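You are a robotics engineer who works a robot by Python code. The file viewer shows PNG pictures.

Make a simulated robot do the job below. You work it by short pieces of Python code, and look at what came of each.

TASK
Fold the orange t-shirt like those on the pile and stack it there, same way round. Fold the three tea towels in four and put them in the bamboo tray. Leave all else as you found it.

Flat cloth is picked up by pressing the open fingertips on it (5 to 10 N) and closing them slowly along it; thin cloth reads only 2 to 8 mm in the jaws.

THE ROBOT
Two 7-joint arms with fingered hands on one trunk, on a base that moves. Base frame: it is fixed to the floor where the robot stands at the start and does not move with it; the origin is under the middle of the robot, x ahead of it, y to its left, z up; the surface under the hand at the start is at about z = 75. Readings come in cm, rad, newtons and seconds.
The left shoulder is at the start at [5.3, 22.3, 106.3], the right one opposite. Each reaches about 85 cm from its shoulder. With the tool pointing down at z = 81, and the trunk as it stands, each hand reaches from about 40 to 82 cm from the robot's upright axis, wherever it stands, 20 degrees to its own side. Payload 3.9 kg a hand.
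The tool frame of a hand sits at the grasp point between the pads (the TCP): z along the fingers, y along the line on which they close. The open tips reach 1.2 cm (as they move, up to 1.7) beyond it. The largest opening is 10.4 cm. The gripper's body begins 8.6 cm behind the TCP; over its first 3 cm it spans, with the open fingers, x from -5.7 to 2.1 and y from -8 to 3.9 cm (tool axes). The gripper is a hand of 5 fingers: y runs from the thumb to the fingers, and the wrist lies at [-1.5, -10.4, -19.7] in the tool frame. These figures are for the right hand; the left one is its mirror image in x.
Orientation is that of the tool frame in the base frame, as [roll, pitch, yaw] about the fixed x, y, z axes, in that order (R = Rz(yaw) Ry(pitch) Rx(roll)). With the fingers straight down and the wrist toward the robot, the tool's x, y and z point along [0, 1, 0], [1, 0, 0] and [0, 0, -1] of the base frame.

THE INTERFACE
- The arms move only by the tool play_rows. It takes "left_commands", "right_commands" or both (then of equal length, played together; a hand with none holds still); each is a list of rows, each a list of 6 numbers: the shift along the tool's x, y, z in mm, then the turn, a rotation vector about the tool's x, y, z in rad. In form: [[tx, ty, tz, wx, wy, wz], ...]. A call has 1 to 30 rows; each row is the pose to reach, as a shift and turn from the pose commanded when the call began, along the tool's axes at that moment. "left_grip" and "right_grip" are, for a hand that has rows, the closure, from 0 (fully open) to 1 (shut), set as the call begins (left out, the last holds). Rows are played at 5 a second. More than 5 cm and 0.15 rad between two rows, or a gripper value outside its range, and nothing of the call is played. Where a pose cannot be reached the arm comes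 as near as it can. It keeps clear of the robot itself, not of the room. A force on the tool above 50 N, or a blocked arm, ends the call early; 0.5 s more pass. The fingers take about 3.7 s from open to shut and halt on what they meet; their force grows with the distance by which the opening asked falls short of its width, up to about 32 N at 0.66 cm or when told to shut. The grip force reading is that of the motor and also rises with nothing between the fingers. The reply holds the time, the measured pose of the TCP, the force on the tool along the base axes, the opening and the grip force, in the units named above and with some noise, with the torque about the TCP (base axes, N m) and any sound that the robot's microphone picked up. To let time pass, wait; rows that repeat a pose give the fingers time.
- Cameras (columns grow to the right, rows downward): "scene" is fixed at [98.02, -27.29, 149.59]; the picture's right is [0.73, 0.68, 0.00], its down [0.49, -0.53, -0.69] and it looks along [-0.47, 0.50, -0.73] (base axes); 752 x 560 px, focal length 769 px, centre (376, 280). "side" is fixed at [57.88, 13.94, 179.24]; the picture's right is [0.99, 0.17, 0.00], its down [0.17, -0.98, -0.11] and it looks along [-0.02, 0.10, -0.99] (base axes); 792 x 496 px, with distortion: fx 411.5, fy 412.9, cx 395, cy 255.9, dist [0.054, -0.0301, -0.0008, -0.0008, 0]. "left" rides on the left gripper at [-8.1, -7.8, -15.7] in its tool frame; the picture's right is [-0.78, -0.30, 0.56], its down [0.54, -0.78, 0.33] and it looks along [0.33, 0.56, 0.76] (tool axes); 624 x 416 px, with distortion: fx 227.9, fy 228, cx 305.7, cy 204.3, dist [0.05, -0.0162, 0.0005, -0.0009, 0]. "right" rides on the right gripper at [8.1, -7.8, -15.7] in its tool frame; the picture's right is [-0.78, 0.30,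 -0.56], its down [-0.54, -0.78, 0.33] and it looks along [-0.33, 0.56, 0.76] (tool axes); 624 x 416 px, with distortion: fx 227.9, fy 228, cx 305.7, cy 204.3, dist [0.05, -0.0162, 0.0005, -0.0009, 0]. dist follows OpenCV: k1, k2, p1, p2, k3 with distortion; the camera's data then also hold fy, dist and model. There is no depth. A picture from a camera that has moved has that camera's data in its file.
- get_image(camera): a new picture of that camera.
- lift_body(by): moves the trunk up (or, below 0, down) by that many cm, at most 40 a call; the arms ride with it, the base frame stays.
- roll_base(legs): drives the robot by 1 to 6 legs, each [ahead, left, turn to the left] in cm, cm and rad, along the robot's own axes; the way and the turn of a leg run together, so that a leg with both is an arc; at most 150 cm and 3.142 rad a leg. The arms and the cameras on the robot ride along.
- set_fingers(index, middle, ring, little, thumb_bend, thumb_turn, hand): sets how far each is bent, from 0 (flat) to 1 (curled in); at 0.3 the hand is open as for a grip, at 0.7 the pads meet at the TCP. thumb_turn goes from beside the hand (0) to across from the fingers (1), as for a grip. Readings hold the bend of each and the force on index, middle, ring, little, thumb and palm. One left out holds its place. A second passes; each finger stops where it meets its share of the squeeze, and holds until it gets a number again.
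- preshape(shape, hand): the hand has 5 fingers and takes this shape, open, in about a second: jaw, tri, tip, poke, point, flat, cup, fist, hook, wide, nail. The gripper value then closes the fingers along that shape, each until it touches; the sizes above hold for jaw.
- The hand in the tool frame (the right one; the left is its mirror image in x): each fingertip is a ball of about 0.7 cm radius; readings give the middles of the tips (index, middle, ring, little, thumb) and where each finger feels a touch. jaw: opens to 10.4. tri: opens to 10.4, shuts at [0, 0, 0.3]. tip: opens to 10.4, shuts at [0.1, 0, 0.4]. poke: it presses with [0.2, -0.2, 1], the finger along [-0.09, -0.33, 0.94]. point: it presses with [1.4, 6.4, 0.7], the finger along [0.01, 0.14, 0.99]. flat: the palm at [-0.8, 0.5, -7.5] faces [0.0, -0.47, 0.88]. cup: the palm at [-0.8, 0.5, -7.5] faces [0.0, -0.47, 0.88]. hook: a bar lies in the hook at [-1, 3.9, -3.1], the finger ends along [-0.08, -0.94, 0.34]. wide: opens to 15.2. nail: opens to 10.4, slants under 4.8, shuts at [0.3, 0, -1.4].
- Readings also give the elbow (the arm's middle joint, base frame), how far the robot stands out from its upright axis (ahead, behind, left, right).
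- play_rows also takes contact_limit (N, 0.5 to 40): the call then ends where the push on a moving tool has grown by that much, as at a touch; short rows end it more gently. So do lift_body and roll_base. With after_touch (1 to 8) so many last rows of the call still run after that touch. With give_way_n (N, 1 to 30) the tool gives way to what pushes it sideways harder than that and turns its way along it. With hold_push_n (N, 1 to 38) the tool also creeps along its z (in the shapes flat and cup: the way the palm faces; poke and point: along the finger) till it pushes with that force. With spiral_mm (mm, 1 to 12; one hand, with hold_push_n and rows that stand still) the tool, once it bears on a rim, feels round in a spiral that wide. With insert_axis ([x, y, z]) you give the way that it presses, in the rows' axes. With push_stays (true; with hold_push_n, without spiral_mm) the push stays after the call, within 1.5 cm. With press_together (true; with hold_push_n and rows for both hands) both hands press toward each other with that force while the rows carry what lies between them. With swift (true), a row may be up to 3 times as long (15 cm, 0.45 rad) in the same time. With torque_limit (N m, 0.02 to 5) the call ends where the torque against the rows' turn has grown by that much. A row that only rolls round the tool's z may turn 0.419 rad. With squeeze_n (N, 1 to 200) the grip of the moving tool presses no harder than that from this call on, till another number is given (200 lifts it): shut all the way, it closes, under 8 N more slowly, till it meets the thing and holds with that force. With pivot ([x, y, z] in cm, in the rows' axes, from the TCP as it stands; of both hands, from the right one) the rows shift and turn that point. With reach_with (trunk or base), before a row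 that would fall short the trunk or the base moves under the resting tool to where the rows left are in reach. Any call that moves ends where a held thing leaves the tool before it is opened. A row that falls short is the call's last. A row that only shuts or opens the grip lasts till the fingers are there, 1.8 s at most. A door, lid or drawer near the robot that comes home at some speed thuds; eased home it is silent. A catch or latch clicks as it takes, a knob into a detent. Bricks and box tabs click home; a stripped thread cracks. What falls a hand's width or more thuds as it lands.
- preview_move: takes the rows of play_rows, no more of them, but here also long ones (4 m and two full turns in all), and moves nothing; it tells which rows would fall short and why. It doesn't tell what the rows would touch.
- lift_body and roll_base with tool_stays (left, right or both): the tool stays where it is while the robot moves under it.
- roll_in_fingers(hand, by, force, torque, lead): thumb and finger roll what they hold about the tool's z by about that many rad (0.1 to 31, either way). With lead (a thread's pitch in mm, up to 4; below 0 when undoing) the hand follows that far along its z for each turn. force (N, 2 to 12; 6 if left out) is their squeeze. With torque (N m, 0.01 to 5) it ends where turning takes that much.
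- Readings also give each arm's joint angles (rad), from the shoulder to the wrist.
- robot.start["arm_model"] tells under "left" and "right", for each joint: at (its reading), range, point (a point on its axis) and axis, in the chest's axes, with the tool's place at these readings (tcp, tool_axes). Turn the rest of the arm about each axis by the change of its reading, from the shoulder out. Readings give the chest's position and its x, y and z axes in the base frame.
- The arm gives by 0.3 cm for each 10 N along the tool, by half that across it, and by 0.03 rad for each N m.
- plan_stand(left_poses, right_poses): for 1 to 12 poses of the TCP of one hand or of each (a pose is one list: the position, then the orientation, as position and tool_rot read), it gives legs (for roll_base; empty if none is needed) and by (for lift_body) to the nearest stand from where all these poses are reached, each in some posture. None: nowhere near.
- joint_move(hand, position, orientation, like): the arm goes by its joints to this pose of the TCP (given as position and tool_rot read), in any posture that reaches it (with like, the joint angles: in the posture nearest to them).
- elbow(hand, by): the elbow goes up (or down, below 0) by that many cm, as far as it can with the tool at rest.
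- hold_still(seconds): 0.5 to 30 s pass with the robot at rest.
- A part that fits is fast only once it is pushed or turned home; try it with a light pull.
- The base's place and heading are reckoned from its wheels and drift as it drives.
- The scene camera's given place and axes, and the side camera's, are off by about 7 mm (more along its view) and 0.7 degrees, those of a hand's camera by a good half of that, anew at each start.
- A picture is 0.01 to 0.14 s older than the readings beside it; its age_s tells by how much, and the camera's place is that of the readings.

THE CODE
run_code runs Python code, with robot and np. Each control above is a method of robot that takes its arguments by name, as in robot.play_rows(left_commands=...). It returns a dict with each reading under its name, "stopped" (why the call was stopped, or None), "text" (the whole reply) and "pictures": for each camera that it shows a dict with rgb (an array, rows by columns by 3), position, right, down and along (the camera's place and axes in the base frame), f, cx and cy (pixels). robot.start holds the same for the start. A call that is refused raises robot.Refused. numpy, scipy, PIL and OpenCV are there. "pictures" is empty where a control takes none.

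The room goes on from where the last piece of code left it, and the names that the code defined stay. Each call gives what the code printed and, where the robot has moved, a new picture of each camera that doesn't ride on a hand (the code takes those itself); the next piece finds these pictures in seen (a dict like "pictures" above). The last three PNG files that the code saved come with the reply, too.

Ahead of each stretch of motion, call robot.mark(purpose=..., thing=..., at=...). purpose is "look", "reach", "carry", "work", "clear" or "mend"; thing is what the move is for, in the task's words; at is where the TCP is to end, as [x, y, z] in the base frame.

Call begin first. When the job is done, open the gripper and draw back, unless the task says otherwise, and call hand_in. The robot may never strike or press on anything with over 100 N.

Request:
begin()

```text
The code runs in /workdir/runs/start0.
time: 0.0
left_position: [56.07, 22.59, 96.22]
left_tool_rot: [-3.142, 0.0, 1.571]
left_ft_force: [0.0, 0.0, 0.0]
left_ft_torque: [0.0, 0.0, 0.0]
left_opening: 10.36
left_finger_force: 0.0
left_shape: jaw
left_bend: [0.3, 0.3, 0.3, 0.3, 0.3, 0.97]
left_finger forces: [0.1, 0.0, 0.1, 0.0, 0.0, 0.0]
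left_fingertips: [[-0.65, 5.73, 0.3], [1.13, 5.87, 0.43], [2.79, 5.96, 0.02], [4.24, 5.69, -1.86], [0.01, -5.9, 0.21]]
left_joint angles: [1.306, 0.681, -0.649, 1.847, 0.852, -1.808, 0.696]
left_elbow: [29.9, 42.0, 97.1]
right_position: [60.71, -15.97, 92.13]
right_tool_rot: [-3.14, 0.0, 1.571]
right_ft_force: [0.0, 0.0, 0.0]
right_ft_torque: [0.0, 0.0, 0.0]
right_opening: 10.37
right_finger_force: 0.0
right_shape: jaw
right_bend: [0.3, 0.3, 0.3, 0.3, 0.3, 0.97]
right_finger forces: [0.0, 0.0, 0.0, 0.1, 0.0, 0.1]
right_fingertips: [[0.59, 5.8, 0.33], [-1.0, 5.91, 0.34], [-2.77, 5.91, 0.08], [-4.31, 5.69, -1.99], [0.02, -5.93, 0.23]]
right_joint angles: [1.47, 0.6, -1.026, 1.669, -2.276, 1.578, -2.283]
right_elbow: [32.7, -39.4, 100.3]
trunk travel left (down, up): [-18.6, 20.5]
robot x, y, heading: [0.16, -0.2, 0.007]
stands out: [68.0, 42.0, 50.0, 47.0]
chest position: [1.63, 0.03, 106.84]
chest axes: [[0.9882, 0.0, -0.153], [0.0, 1.0, -0.0003], [0.153, 0.0003, 0.9882]]
at 0 s; pictures: scene, side
```

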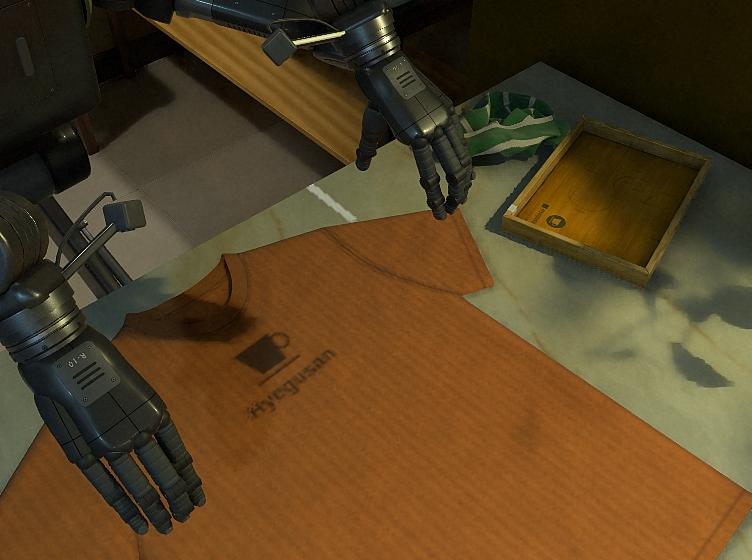

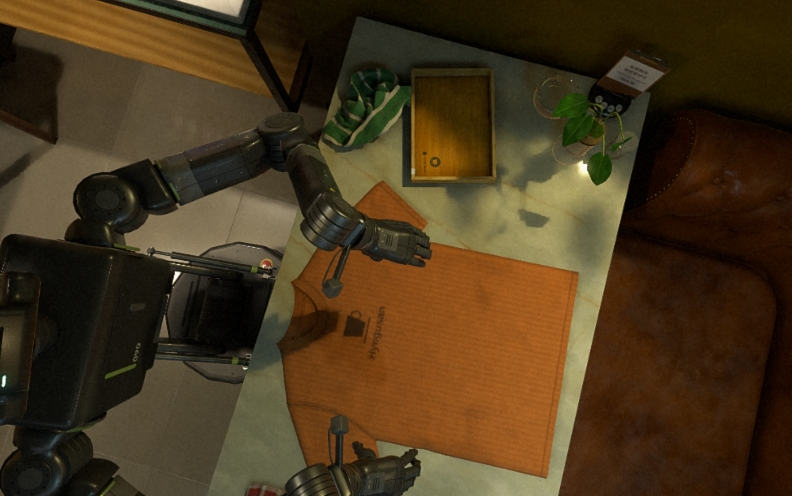

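```python
from PIL import Image
import cv2, os, json
print(robot.start.keys())
print(robot.start["arm_model"])
P={}
for c in ["scene","side","left","right"]:
    r=robot.get_image(camera=c)
    p=r["pictures"][c]; P[c]=p
    print(c,{k:v for k,v in p.items() if k!='rgb'})
def save(p,name,scale=2,crop=None,gamma=1.0):
    a=p['rgb'] if isinstance(p,dict) else p
    if crop: a=a[crop[1]:crop[3],crop[0]:crop[2]]
    a=(255*(a/255.)**gamma).astype(np.uint8)
    a=cv2.resize(a,None,fx=scale,fy=scale,interpolation=cv2.INTER_CUBIC)
    Image.fromarray(a).save(name)
save(P['side'],'side.png',2,gamma=0.7)
save(P['left'],'left.png',2,gamma=0.7)
save(P['right'],'right.png',2,gamma=0.7)
```

```text
dict_keys(['stopped', 'text', 'time', 'left_position', 'left_tool_rot', 'left_ft_force', 'left_ft_torque', 'left_opening', 'left_finger_force', 'left_shape', 'left_bend', 'left_finger forces', 'left_fingertips', 'left_joint angles', 'left_elbow', 'right_position', 'right_tool_rot', 'right_ft_force', 'right_ft_torque', 'right_opening', 'right_finger_force', 'right_shape', 'right_bend', 'right_finger forces', 'right_fingertips', 'right_joint angles', 'right_elbow', 'trunk travel left (down, up)', 'robot x, y, heading', 'stands out', 'chest position', 'chest axes', 'pictures', 'arm_model'])
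{'left': {'at': [1.30463, 0.68015, -0.64961, 1.84638, 0.85172, -1.80886, 0.69656], 'range': [[-1.15192, 2.96706], [-0.40143, 2.56563], [-2.56563, 2.56563], [0.03491, 2.51327], [-2.86234, 2.86234], [-2.00713, 2.00713], [-3.00197, 3.00197]], 'point': [[3.72, 15.33, 0.04], [3.72, 22.28, 0.04], [11.1, 28.46, -1.95], [29.46, 41.94, -5.25], [34.59, 36.86, 1.49], [41.77, 24.03, 15.87], [45.72, 24.03, 12.05]], 'axis': [[0.0, -1.0, -0.0003], [0.2606, -0.0002, 0.9654], [-0.7505, -0.629, 0.2024], [0.326, -0.6189, -0.7146], [-0.3488, 0.6238, -0.6994], [-0.4464, -0.7668, -0.4613], [-0.7186, 0.0, 0.6954]], 'slides': [False, False, False, False, False, False, False], 'tcp': [55.15, 22.54, -1.99], 'tool_axes': [[0.0003, 1.0, 0.0003], [0.9879, -0.0003, 0.1554], [0.1554, 0.0003, -0.9879]]}, 'right': {'at': [1.46957, 0.60022, -1.0259, 1.66801, -2.27591, 1.57865, -2.28289], 'range': [[-1.15192, 2.96706], [-0.40143, 2.56563], [-2.56563, 2.56563], [0.03491, 2.51327], [-2.86234, 2.86234], [-2.00713, 2.00713], [-3.00197, 3.00197]], 'point': [[3.73, -15.38, 0.03], [3.73, -22.33, 0.03], [11.8, -27.88, -0.77], [31.69, -39.42, -1.71], [37.78, -33.08, 2.81], [47.03, -17.52, 12.56], [50.97, -17.52, 8.72]], 'axis': [[0.0, -1.0, -0.0003], [-0.0986, 0.0002, -0.9951], [0.8212, -0.5648, -0.0815], [-0.2069, -0.4279, 0.8798], [0.4496, 0.7571, 0.474], [-0.5276, 0.6533, -0.543], [0.7172, 0.0001, -0.6968]], 'slides': [False, False, False, False, False, False, False], 'tcp': [60.37, -16.02, -5.33], 'tool_axes': [[-0.0002, 1.0, -0.0001], [0.9882, 0.0002, 0.1534], [0.1534, 0.0, -0.9882]]}}
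scene {'position': array([ 98.02, -27.29, 149.59]), 'right': array([0.7349, 0.6782, 0.    ]), 'down': array([ 0.4928, -0.5339, -0.6871]), 'along': array([-0.466 ,  0.5049, -0.7266]), 'f': 769.3, 'cx': 376.0, 'cy': 280.0, 'age_s': 0.056}
side {'position': array([ 57.88,  13.94, 179.24]), 'right': array([0.9856, 0.1691, 0.    ]), 'down': array([ 0.1681, -0.9802, -0.1051]), 'along': array([-0.0178,  0.1035, -0.9945]), 'f': 411.5, 'cx': 395.0, 'cy': 255.9, 'fy': 412.9, 'dist': array([ 0.054 , -0.0301, -0.0008, -0.0008,  0.    ]), 'model': 'radial', 'age_s': 0.08}
left {'position': array([ 48.28,  14.49, 112.05]), 'right': array([-0.2981, -0.7762, -0.5556]), 'down': array([-0.777 ,  0.5354, -0.3312]), 'along': array([ 0.5544,  0.3329, -0.7627]), 'f': 227.9, 'cx': 305.7, 'cy': 204.3, 'fy': 228.0, 'dist': array([ 0.05  , -0.0162,  0.0005, -0.0009,  0.    ]), 'model': 'radial', 'age_s': 0.045}
right {'position': array([ 52.97,  -7.83, 107.77]), 'right': array([ 0.298 , -0.7757,  0.5564]), 'down': array([-0.7785, -0.5347, -0.3284]), 'along': array([ 0.5524, -0.3353, -0.7632]), 'f': 227.9, 'cx': 305.7, 'cy': 204.3, 'fy': 228.0, 'dist': array([ 0.05  , -0.0162,  0.0005, -0.0009,  0.    ]), 'model': 'radial', 'age_s': 0.039}
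at 0 s; pictures: side.png, left.png, right.png
```

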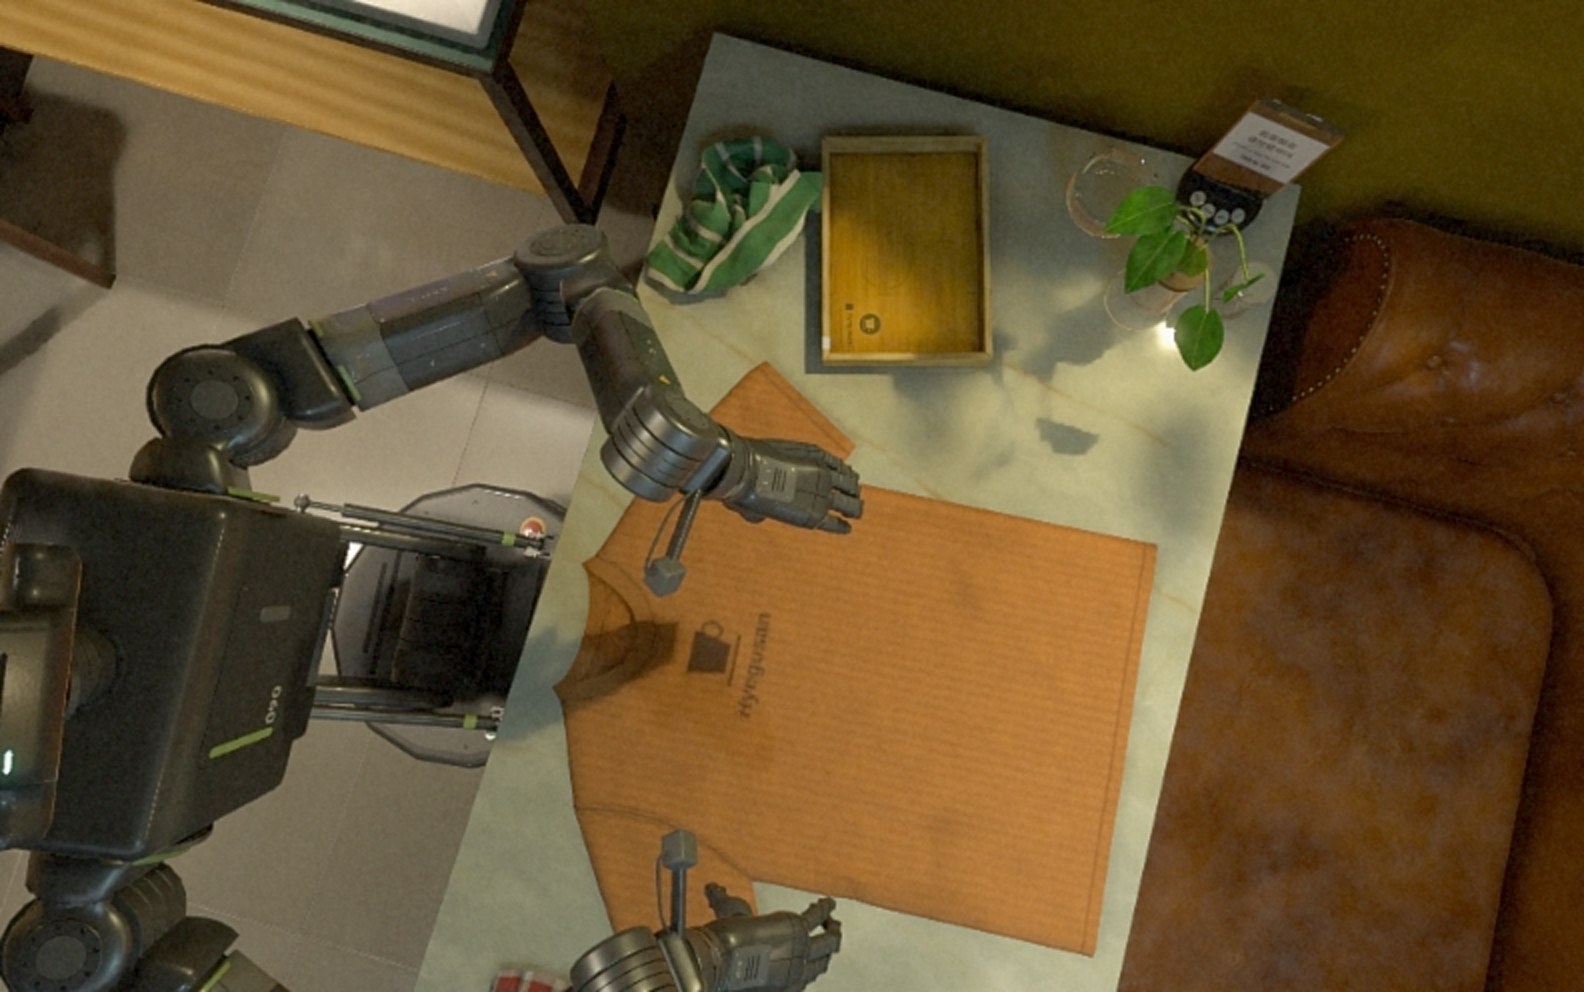

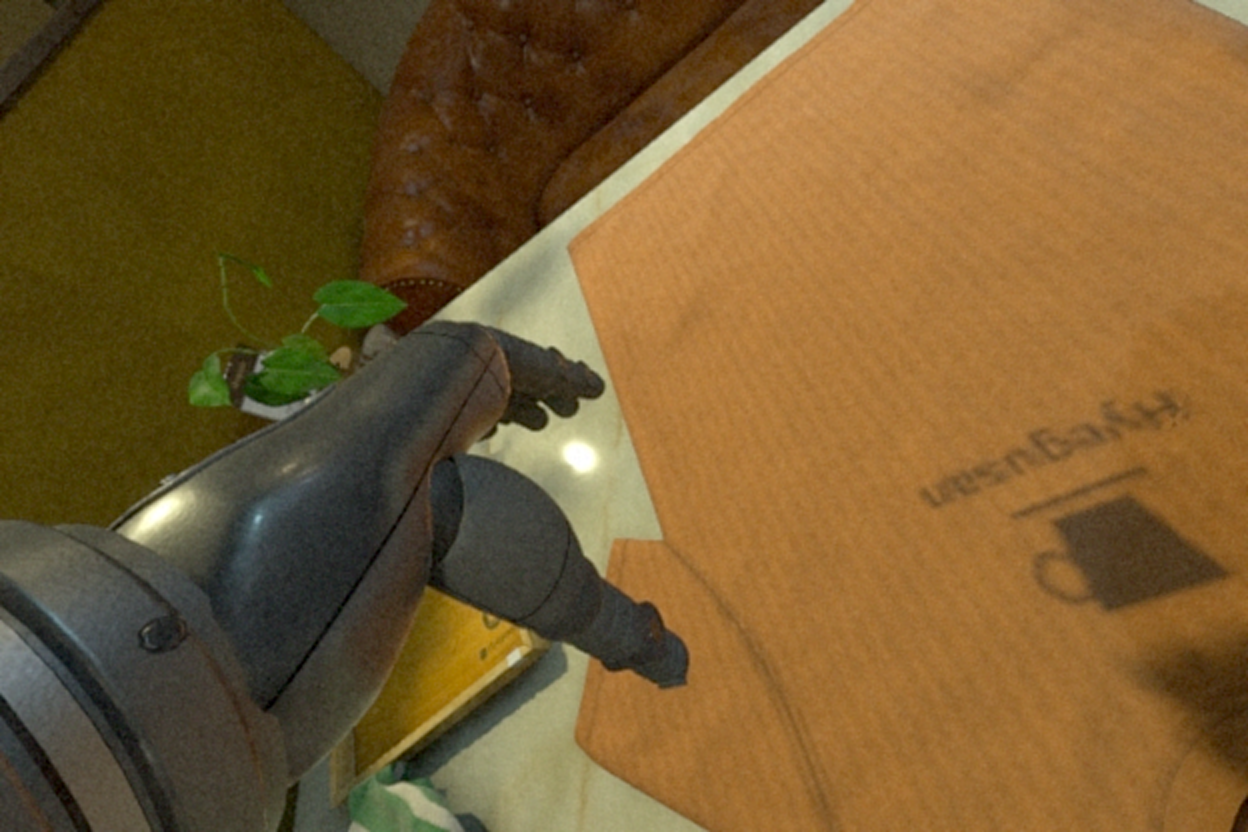

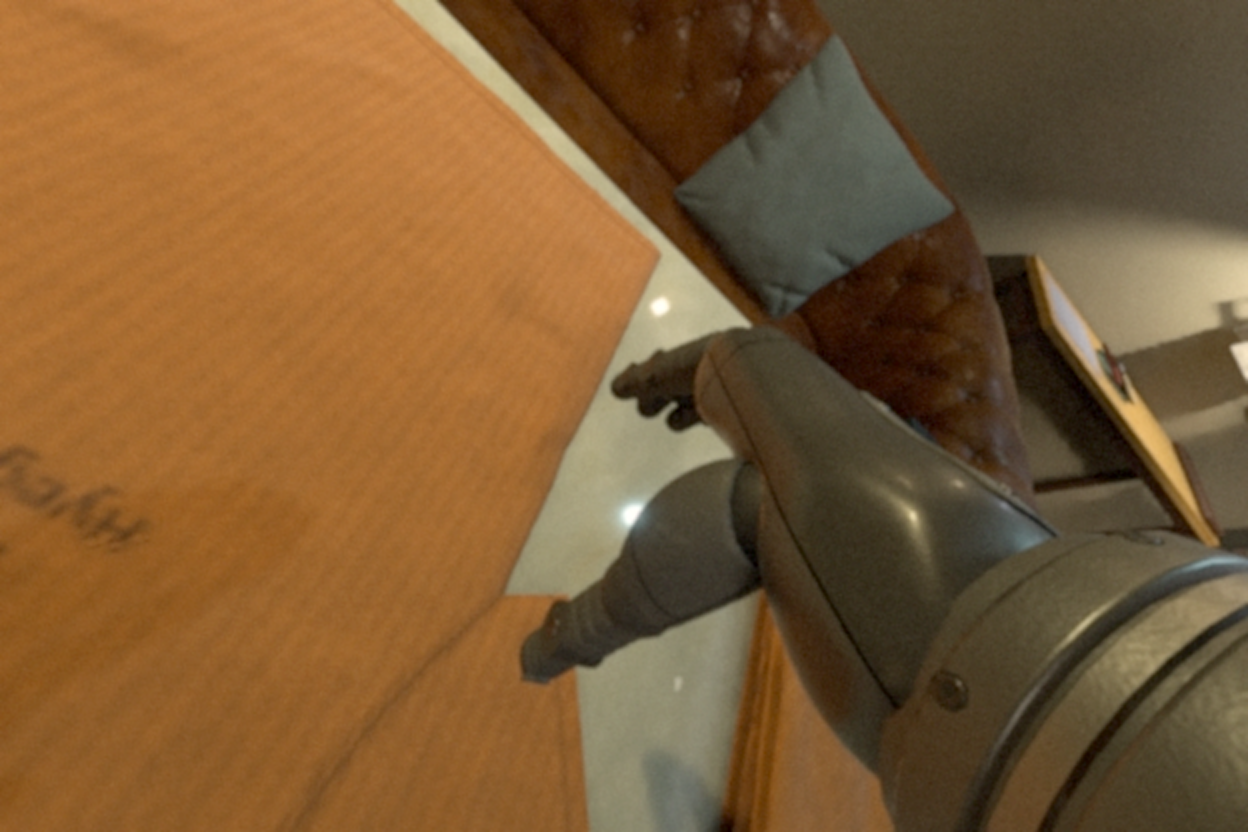

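```python
from scipy.spatial.transform import Rotation as Rot
def proj(p,X):
    X=np.asarray(X,float); d=X-p['position']
    x=d@p['right']; y=d@p['down']; z=d@p['along']
    zz=np.where(z>1e-3,z,np.nan)
    x=x/zz; y=y/zz
    if 'dist' in p:
        k1,k2,p1,p2,k3=p['dist']; r2=x*x+y*y
        r2=np.where(r2<3.2,r2,np.nan)
        f=1+k1*r2+k2*r2*r2+k3*r2**3
        x,y=x*f+2*p1*x*y+p2*(r2+2*x*x), y*f+p1*(r2+2*y*y)+2*p2*x*y
    return np.stack([p['f']*x+p['cx'],p.get('fy',p['f'])*y+p['cy']],-1)
def ray(p,u,v):
    K=np.array([[p['f'],0,p['cx']],[0,p.get('fy',p['f']),p['cy']],[0,0,1]])
    if 'dist' in p:
        xy=cv2.undistortPointsIter(np.array([[[u,v]]],float),K,np.array(p['dist']),None,None,(3,50,1e-8))[0,0]
    else: xy=[(u-p['cx'])/p['f'],(v-p['cy'])/p['f']]
    d=xy[0]*p['right']+xy[1]*p['down']+p['along']
    return d/np.linalg.norm(d)
def bp(p,u,v,z=75.):
    d=ray(p,u,v); t=(z-p['position'][2])/d[2]
    return p['position']+t*d
def tri(obs):
    A=np.zeros((3,3)); b=np.zeros(3)
    for p,u,v in obs:
        d=ray(p,u,v); M=np.eye(3)-np.outer(d,d); A+=M; b+=M@p['position']
    X=np.linalg.solve(A,b)
    return X,[np.round(proj(p,X)-[u,v],1) for p,u,v in obs]
def ortho(p,name=None,xr=(20,120),yr=(-90,80),z=75.,s=8,gamma=0.7,grid=10):
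    # picture: up=+x, left=+y
    xs=np.arange(xr[1],xr[0],-1/s); ys=np.arange(yr[1],yr[0],-1/s)
    Y,X=np.meshgrid(ys,xs)
    uv=proj(p,np.stack([X,Y,np.full_like(X,z)],-1)); uv=np.nan_to_num(uv,nan=-10).astype(np.float32)
    im=cv2.remap(p['rgb'],uv[...,0],uv[...,1],cv2.INTER_CUBIC)
    im=(255*(im/255.)**gamma).astype(np.uint8)
    if grid:
        ov=im.copy()
        for x in range(int(np.ceil(xr[0]/grid)*grid),int(xr[1])+1,grid):
            r=int(round((xr[1]-x)*s)); cv2.line(ov,(0,r),(im.shape[1],r),(255,255,255),1)
        for y in range(int(np.ceil(yr[0]/grid)*grid),int(yr[1])+1,grid):
            c=int(round((yr[1]-y)*s)); cv2.line(ov,(c,0),(c,im.shape[0]),(255,255,255),1)
        im=cv2.addWeighted(im,0.75,ov,0.25,0)
        for x in range(int(np.ceil(xr[0]/grid)*grid),int(xr[1])+1,grid):
            r=int(round((xr[1]-x)*s)); cv2.putText(im,str(x),(2,r-2),0,0.45,(0,255,255),1)
        for y in range(int(np.ceil(yr[0]/grid)*grid),int(yr[1])+1,grid):
            c=int(round((yr[1]-y)*s)); cv2.putText(im,str(y),(c+2,12),0,0.45,(0,255,255),1)
    if name: Image.fromarray(im).save(name)
    return im
P0=dict(P)
ortho(P['side'],'o1.png');ortho(P['scene'],'o2.png');ortho(P['right'],'o3.png')
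```

```text
at 0 s; pictures: o1.png, o2.png, o3.png
```

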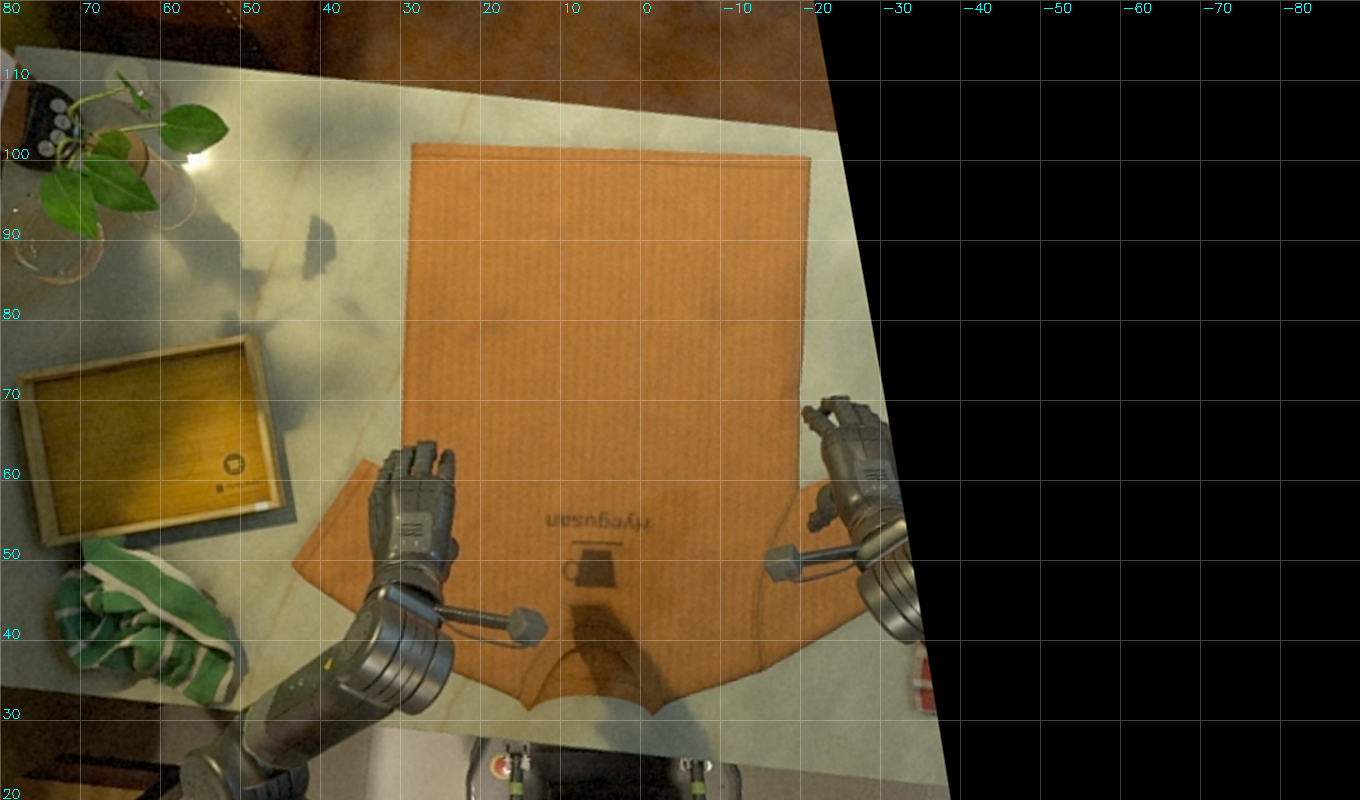

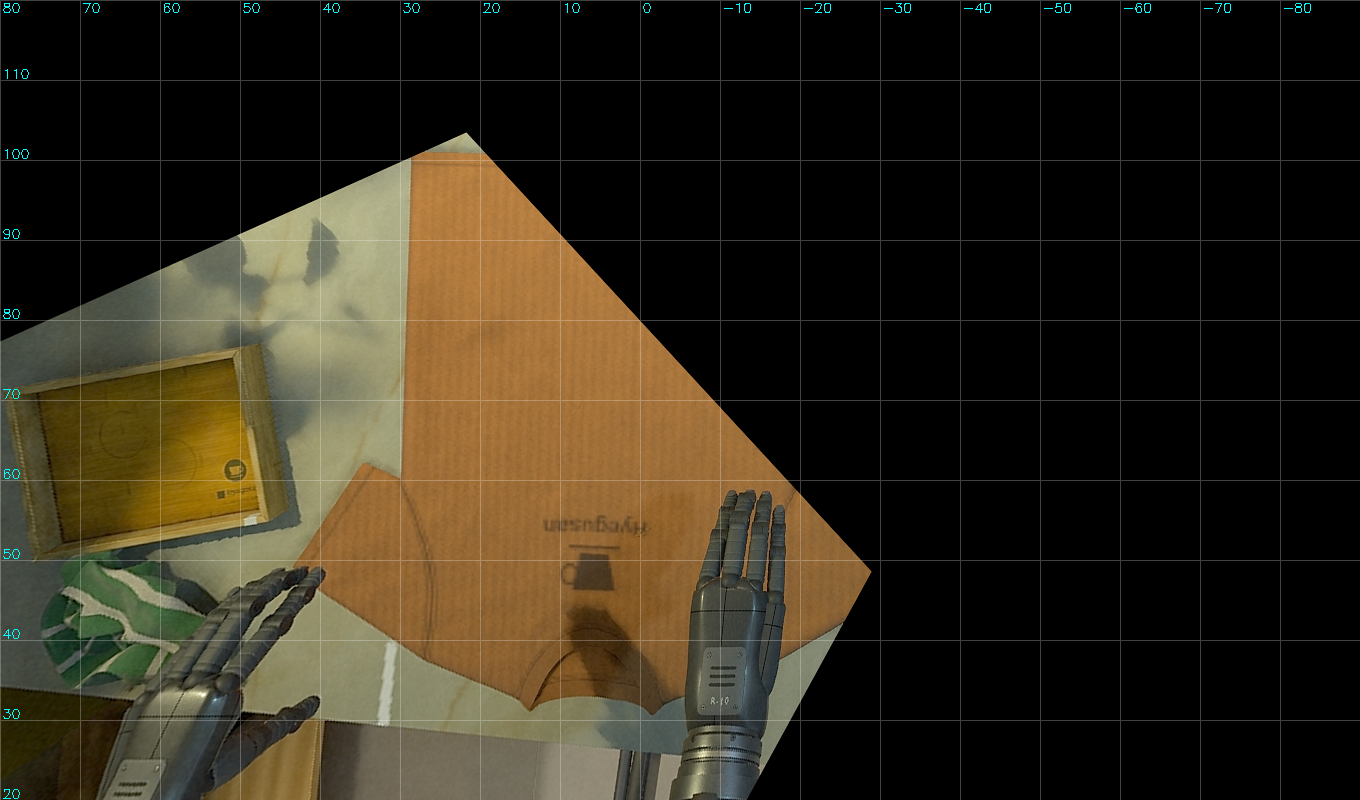

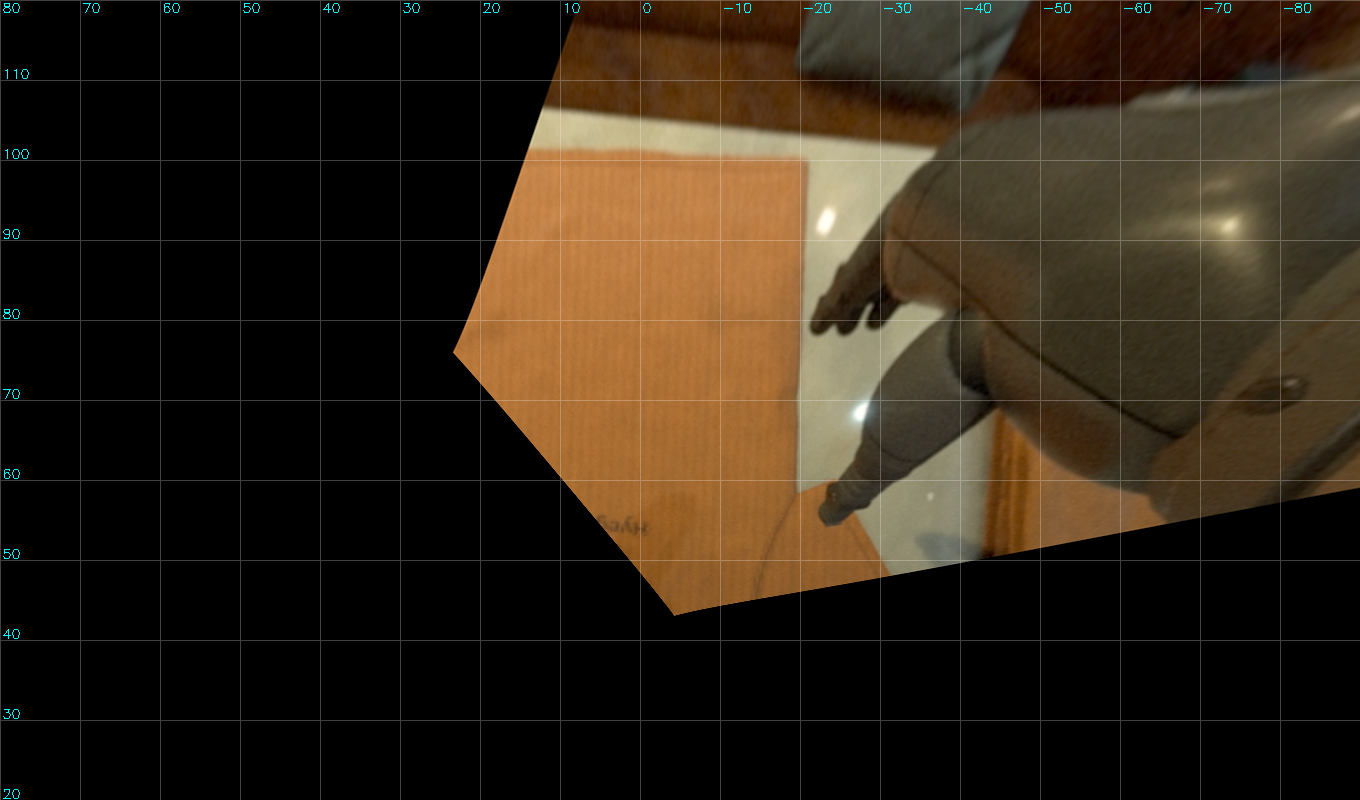

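```python
import time
S={'last':robot.start}
def upd(r):
    if 'left_position' in r: S['last']=r
    return r
def pose(h,r=None):
    r=r or S['last']
    return np.array(r[h+'_position'],float), Rot.from_euler('xyz',r[h+'_tool_rot'])
def Rd(yaw=0,tilt=0,side=0):
    """fingers down; yaw (deg) of tool y from base x; tilt>0: fingertips lean toward tool +y; side: about tool y"""
    R0=Rot.from_matrix(np.array([[0,1,0],[1,0,0],[0,0,-1]]).T)
    return Rot.from_euler('z',yaw,degrees=True)*R0*Rot.from_euler('x',-tilt,degrees=True)*Rot.from_euler('y',side,degrees=True)
def rel(p0,R0,p,R):
    return list(R0.inv().apply(np.array(p)-p0)*10)+list((R0.inv()*R).as_rotvec())
CAMT={'right':(np.array([8.1,-7.8,-15.7]),),'left':(np.array([-8.1,-7.8,-15.7]),)}
CAM={}
for h in ['left','right']:
    p,R=pose(h); c=P0[h]
    CAM[h]={k:R.inv().apply(c[k]) for k in ['right','down','along']}; CAM[h]['position']=R.inv().apply(c['position']-p)
def simcam(h,p,R):
    c=dict(P0[h])
    for k in ['right','down','along']: c[k]=R.apply(CAM[h][k])
    c['position']=np.array(p)+R.apply(CAM[h]['position']); return c
def prev(h,p,R):
    p0,R0=pose(h)
    return robot.preview_move(**{h+'_commands':[rel(p0,R0,p,R)]})['text']
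ims=[]
for p,R in [([42,-42,108],Rd(-75,0)),([45,-45,110],Rd(-90,-10)),([40,-60,108],Rd(-30,0,0)),([48,-50,110],Rd(-60,-10,15))]:
    print(prev('right',p,R))
    ims.append(ortho(simcam('right',p,R),xr=(0,110),yr=(-130,10),s=4))
Image.fromarray(np.vstack([np.hstack(ims[:2]),np.hstack(ims[2:])])).save('o1.png')
```

```text
every row is in reach
right fingertips at the last pose, as now bent (base frame): [[44.0, -47.5, 107.8], [42.4, -48.0, 107.7], [40.7, -48.4, 108.1], [39.2, -48.6, 110.0], [40.4, -36.3, 107.9]]
every row is in reach
right fingertips at the last pose, as now bent (base frame): [[45.5, -50.7, 108.8], [43.8, -50.8, 108.7], [42.1, -50.8, 109.1], [40.6, -51.0, 111.0], [44.9, -39.2, 110.9]]
every row is in reach
right fingertips at the last pose, as now bent (base frame): [[45.2, -62.4, 107.8], [44.5, -63.9, 107.7], [43.6, -65.4, 108.1], [42.7, -66.6, 110.0], [34.8, -57.1, 107.9]]
every row is in reach
right fingertips at the last pose, as now bent (base frame): [[51.3, -54.6, 109.0], [49.9, -55.4, 108.4], [48.4, -56.3, 108.4], [46.7, -57.3, 109.8], [45.0, -44.9, 111.0]]
at 0 s; pictures: scene, side, o1.png
```

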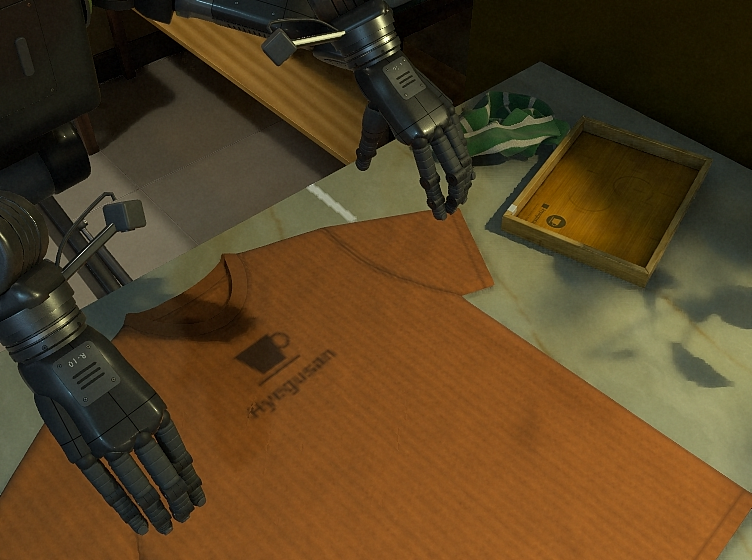

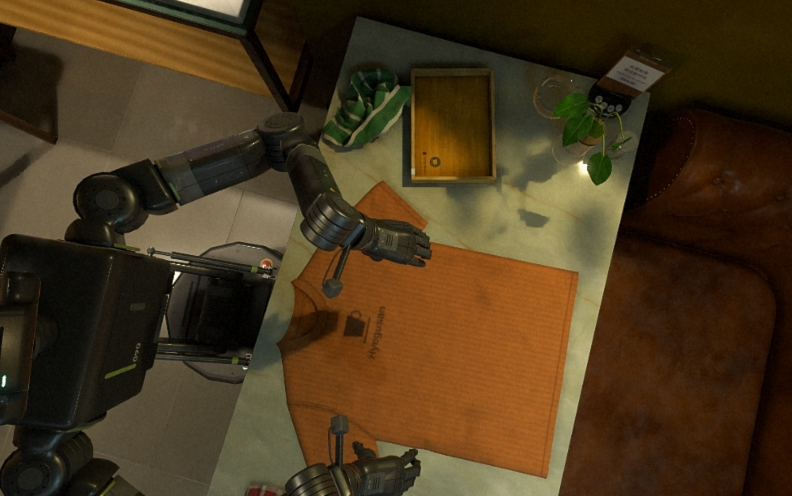

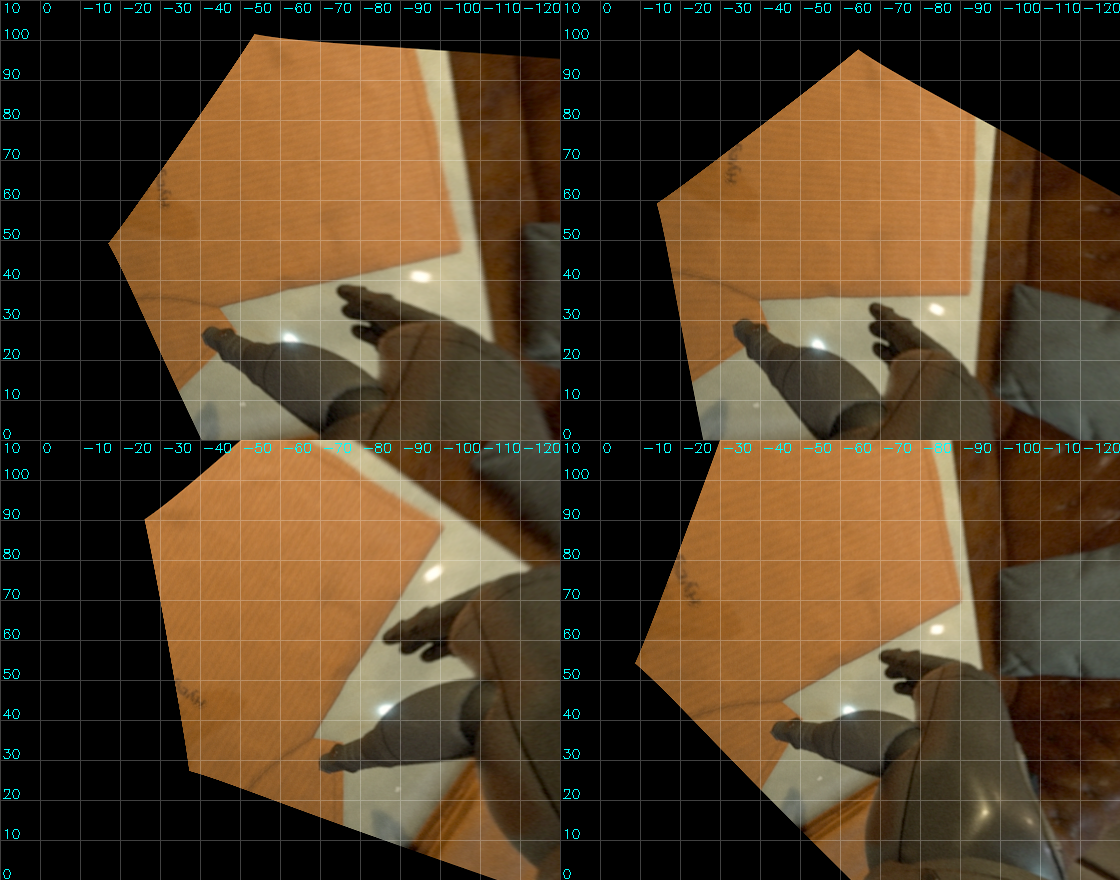

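```python
from scipy.spatial.transform import Slerp
from scipy.interpolate import CubicSpline, PchipInterpolator
def show(r,hs=('left','right')):
    print('t',r.get('time'),'stopped:',r.get('stopped'))
    for h in hs:
        print(' ',h,r[h+'_position'],r[h+'_tool_rot'],'F',r[h+'_ft_force'],'open',r[h+'_opening'],'gf',r[h+'_finger_force'],'ff',r[h+'_finger forces'])
def dense(p0,R0,wps,smooth=True,N=200):
    ps=np.array([p0]+[np.array(w[0],float) for w in wps]); Rs=[R0]
    for w in wps: Rs.append(w[1] if w[1] is not None else Rs[-1])
    d=[max(np.linalg.norm(ps[i+1]-ps[i])/4.5,(Rs[i].inv()*Rs[i+1]).magnitude()/0.135,1e-3) for i in range(len(wps))]
    t=np.r_[0,np.cumsum(d)]
    return ps,Rs,t
def sample(ps,Rs,t,tt,smooth=True):
    if smooth and len(ps)>2: pp=PchipInterpolator(t,ps)(tt)
    else: pp=np.stack([np.interp(tt,t,ps[:,k]) for k in range(3)],1)
    RR=Slerp(t,Rot.concatenate(Rs))(np.clip(tt,t[0],t[-1]))
    return pp,RR
def plan(paths,step=4.0,rstep=0.13,n=None,smooth=True,ease=True):
    """paths: {hand:[(p,R),...]}; equal numbers of waypoints are synchronised"""
    D={h:dense(*pose(h),w) for h,w in paths.items()}
    if len(D)==2 and len(paths['left'])==len(paths['right']):
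        t=np.r_[0,np.cumsum(np.maximum(np.diff(D['left'][2]),np.diff(D['right'][2])))]
        D={h:(v[0],v[1],t) for h,v in D.items()}
    k=n or 1
    while True:
        u=np.arange(1,k+1)/k
        if ease and k>3: u=0.65*u+0.35*(0.5-0.5*np.cos(np.pi*u))
        out={};ok=True
        for h,(ps,Rs,t) in D.items():
            pp,RR=sample(ps,Rs,t,np.r_[0,u]*t[-1],smooth)
            if np.linalg.norm(np.diff(pp,axis=0),axis=1).max()>step or (RR[:-1].inv()*RR[1:]).magnitude().max()>rstep: ok=False
            out[h]=(pp[1:],RR[1:])
        if ok: return out
        k+=1
def rows_of(h,pp,RR):
    p0,R0=pose(h); return [rel(p0,R0,pp[i],RR[i]) for i in range(len(pp))]
def move(paths,grip=None,step=4.0,rstep=0.13,n=None,smooth=True,hold=0,dry=False,quiet=False,ease=True,**kw):
    out=plan(paths,step,rstep,n,smooth,ease)
    K=len(next(iter(out.values()))[0])
    if dry:
        idx=np.unique(np.linspace(0,K-1,min(K,30)).round().astype(int))
        r=robot.preview_move(**{h+'_commands':rows_of(h,out[h][0][idx],out[h][1][idx]) for h in out}); print(K,'rows;',r['text']); return r
    idx=list(range(K))+[K-1]*hold
    nc=int(np.ceil(len(idx)/30))
    for ci,ch in enumerate(np.array_split(idx,nc)):
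        a={h+'_commands':rows_of(h,out[h][0][ch],out[h][1][ch]) for h in out}
        if grip and ci==0:
            for h,g in grip.items(): a[h+'_grip']=g
        r=upd(robot.play_rows(**a,**kw))
        if r['stopped']: break
    if not quiet: show(r,tuple(out))
    return r
def pic(c):
    r=robot.get_image(camera=c); return r['pictures'][c]
robot.mark(purpose='look',thing='pile of folded t-shirts and tea towels',at=[35,-52,106])
r=move({'right':[([50,-32,101],Rd(-20)),([35,-52,106],Rd(-55))]})
print(r['text'])
pr=pic('right'); P1=pr
save(pr,'right.png',2,gamma=0.8); ortho(pr,'o1.png',xr=(10,110),yr=(-120,0),s=9)
```

```text
t 3.5 stopped: None
  right [34.98, -52.15, 106.0] [-3.14, 0.002, 0.611] F [0.0, 0.1, 0.1] open 10.37 gf 0.1 ff [0.1, 0.1, 0.0, 0.0, 0.0, 0.0]
time: 3.5
left_position: [56.08, 22.46, 96.24]
left_tool_rot: [-3.14, 0.0, 1.571]
left_ft_force: [0.0, -0.3, -0.2]
left_ft_torque: [0.03, -0.01, 0.01]
left_opening: 10.36
left_finger_force: 0.1
left_shape: jaw
left_bend: [0.3, 0.3, 0.3, 0.3, 0.3, 0.97]
left_finger forces: [0.0, 0.0, 0.0, 0.0, 0.0, 0.1]
left_fingertips: [[-0.65, 5.73, 0.3], [1.13, 5.87, 0.43], [2.79, 5.96, 0.02], [4.24, 5.69, -1.86], [0.01, -5.9, 0.21]]
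left_joint angles: [1.302, 0.677, -0.653, 1.84, 0.85, -1.805, 0.693]
left_elbow: [29.9, 41.9, 97.2]
right_position: [34.98, -52.15, 106.0]
right_tool_rot: [-3.14, 0.002, 0.611]
right_ft_force: [0.0, 0.1, 0.1]
right_ft_torque: [0.0, 0.01, 0.0]
right_opening: 10.37
right_finger_force: 0.1
right_shape: jaw
right_bend: [0.3, 0.3, 0.3, 0.3, 0.3, 0.97]
right_finger forces: [0.1, 0.1, 0.0, 0.0, 0.0, 0.0]
right_fingertips: [[0.59, 5.8, 0.33], [-1.0, 5.91, 0.34], [-2.77, 5.91, 0.08], [-4.31, 5.69, -1.99], [0.02, -5.93, 0.23]]
right_joint angles: [1.681, 1.599, -0.829, 2.019, -1.944, 2.014, -2.03]
right_elbow: [5.9, -55.1, 107.7]
right joints allow a turn about the tool's z of: [0.0, -0.873]
trunk travel left (down, up): [-18.6, 20.5]
robot x, y, heading: [0.16, -0.2, 0.007]
stands out: [64.0, 42.0, 50.0, 62.0]
chest position: [1.45, -0.1, 106.94]
chest axes: [[0.9886, 0.0002, -0.1505], [0.0, 1.0, 0.001], [0.1505, -0.0009, 0.9886]]
at 4 s; pictures: scene, side, right.png, o1.png
```

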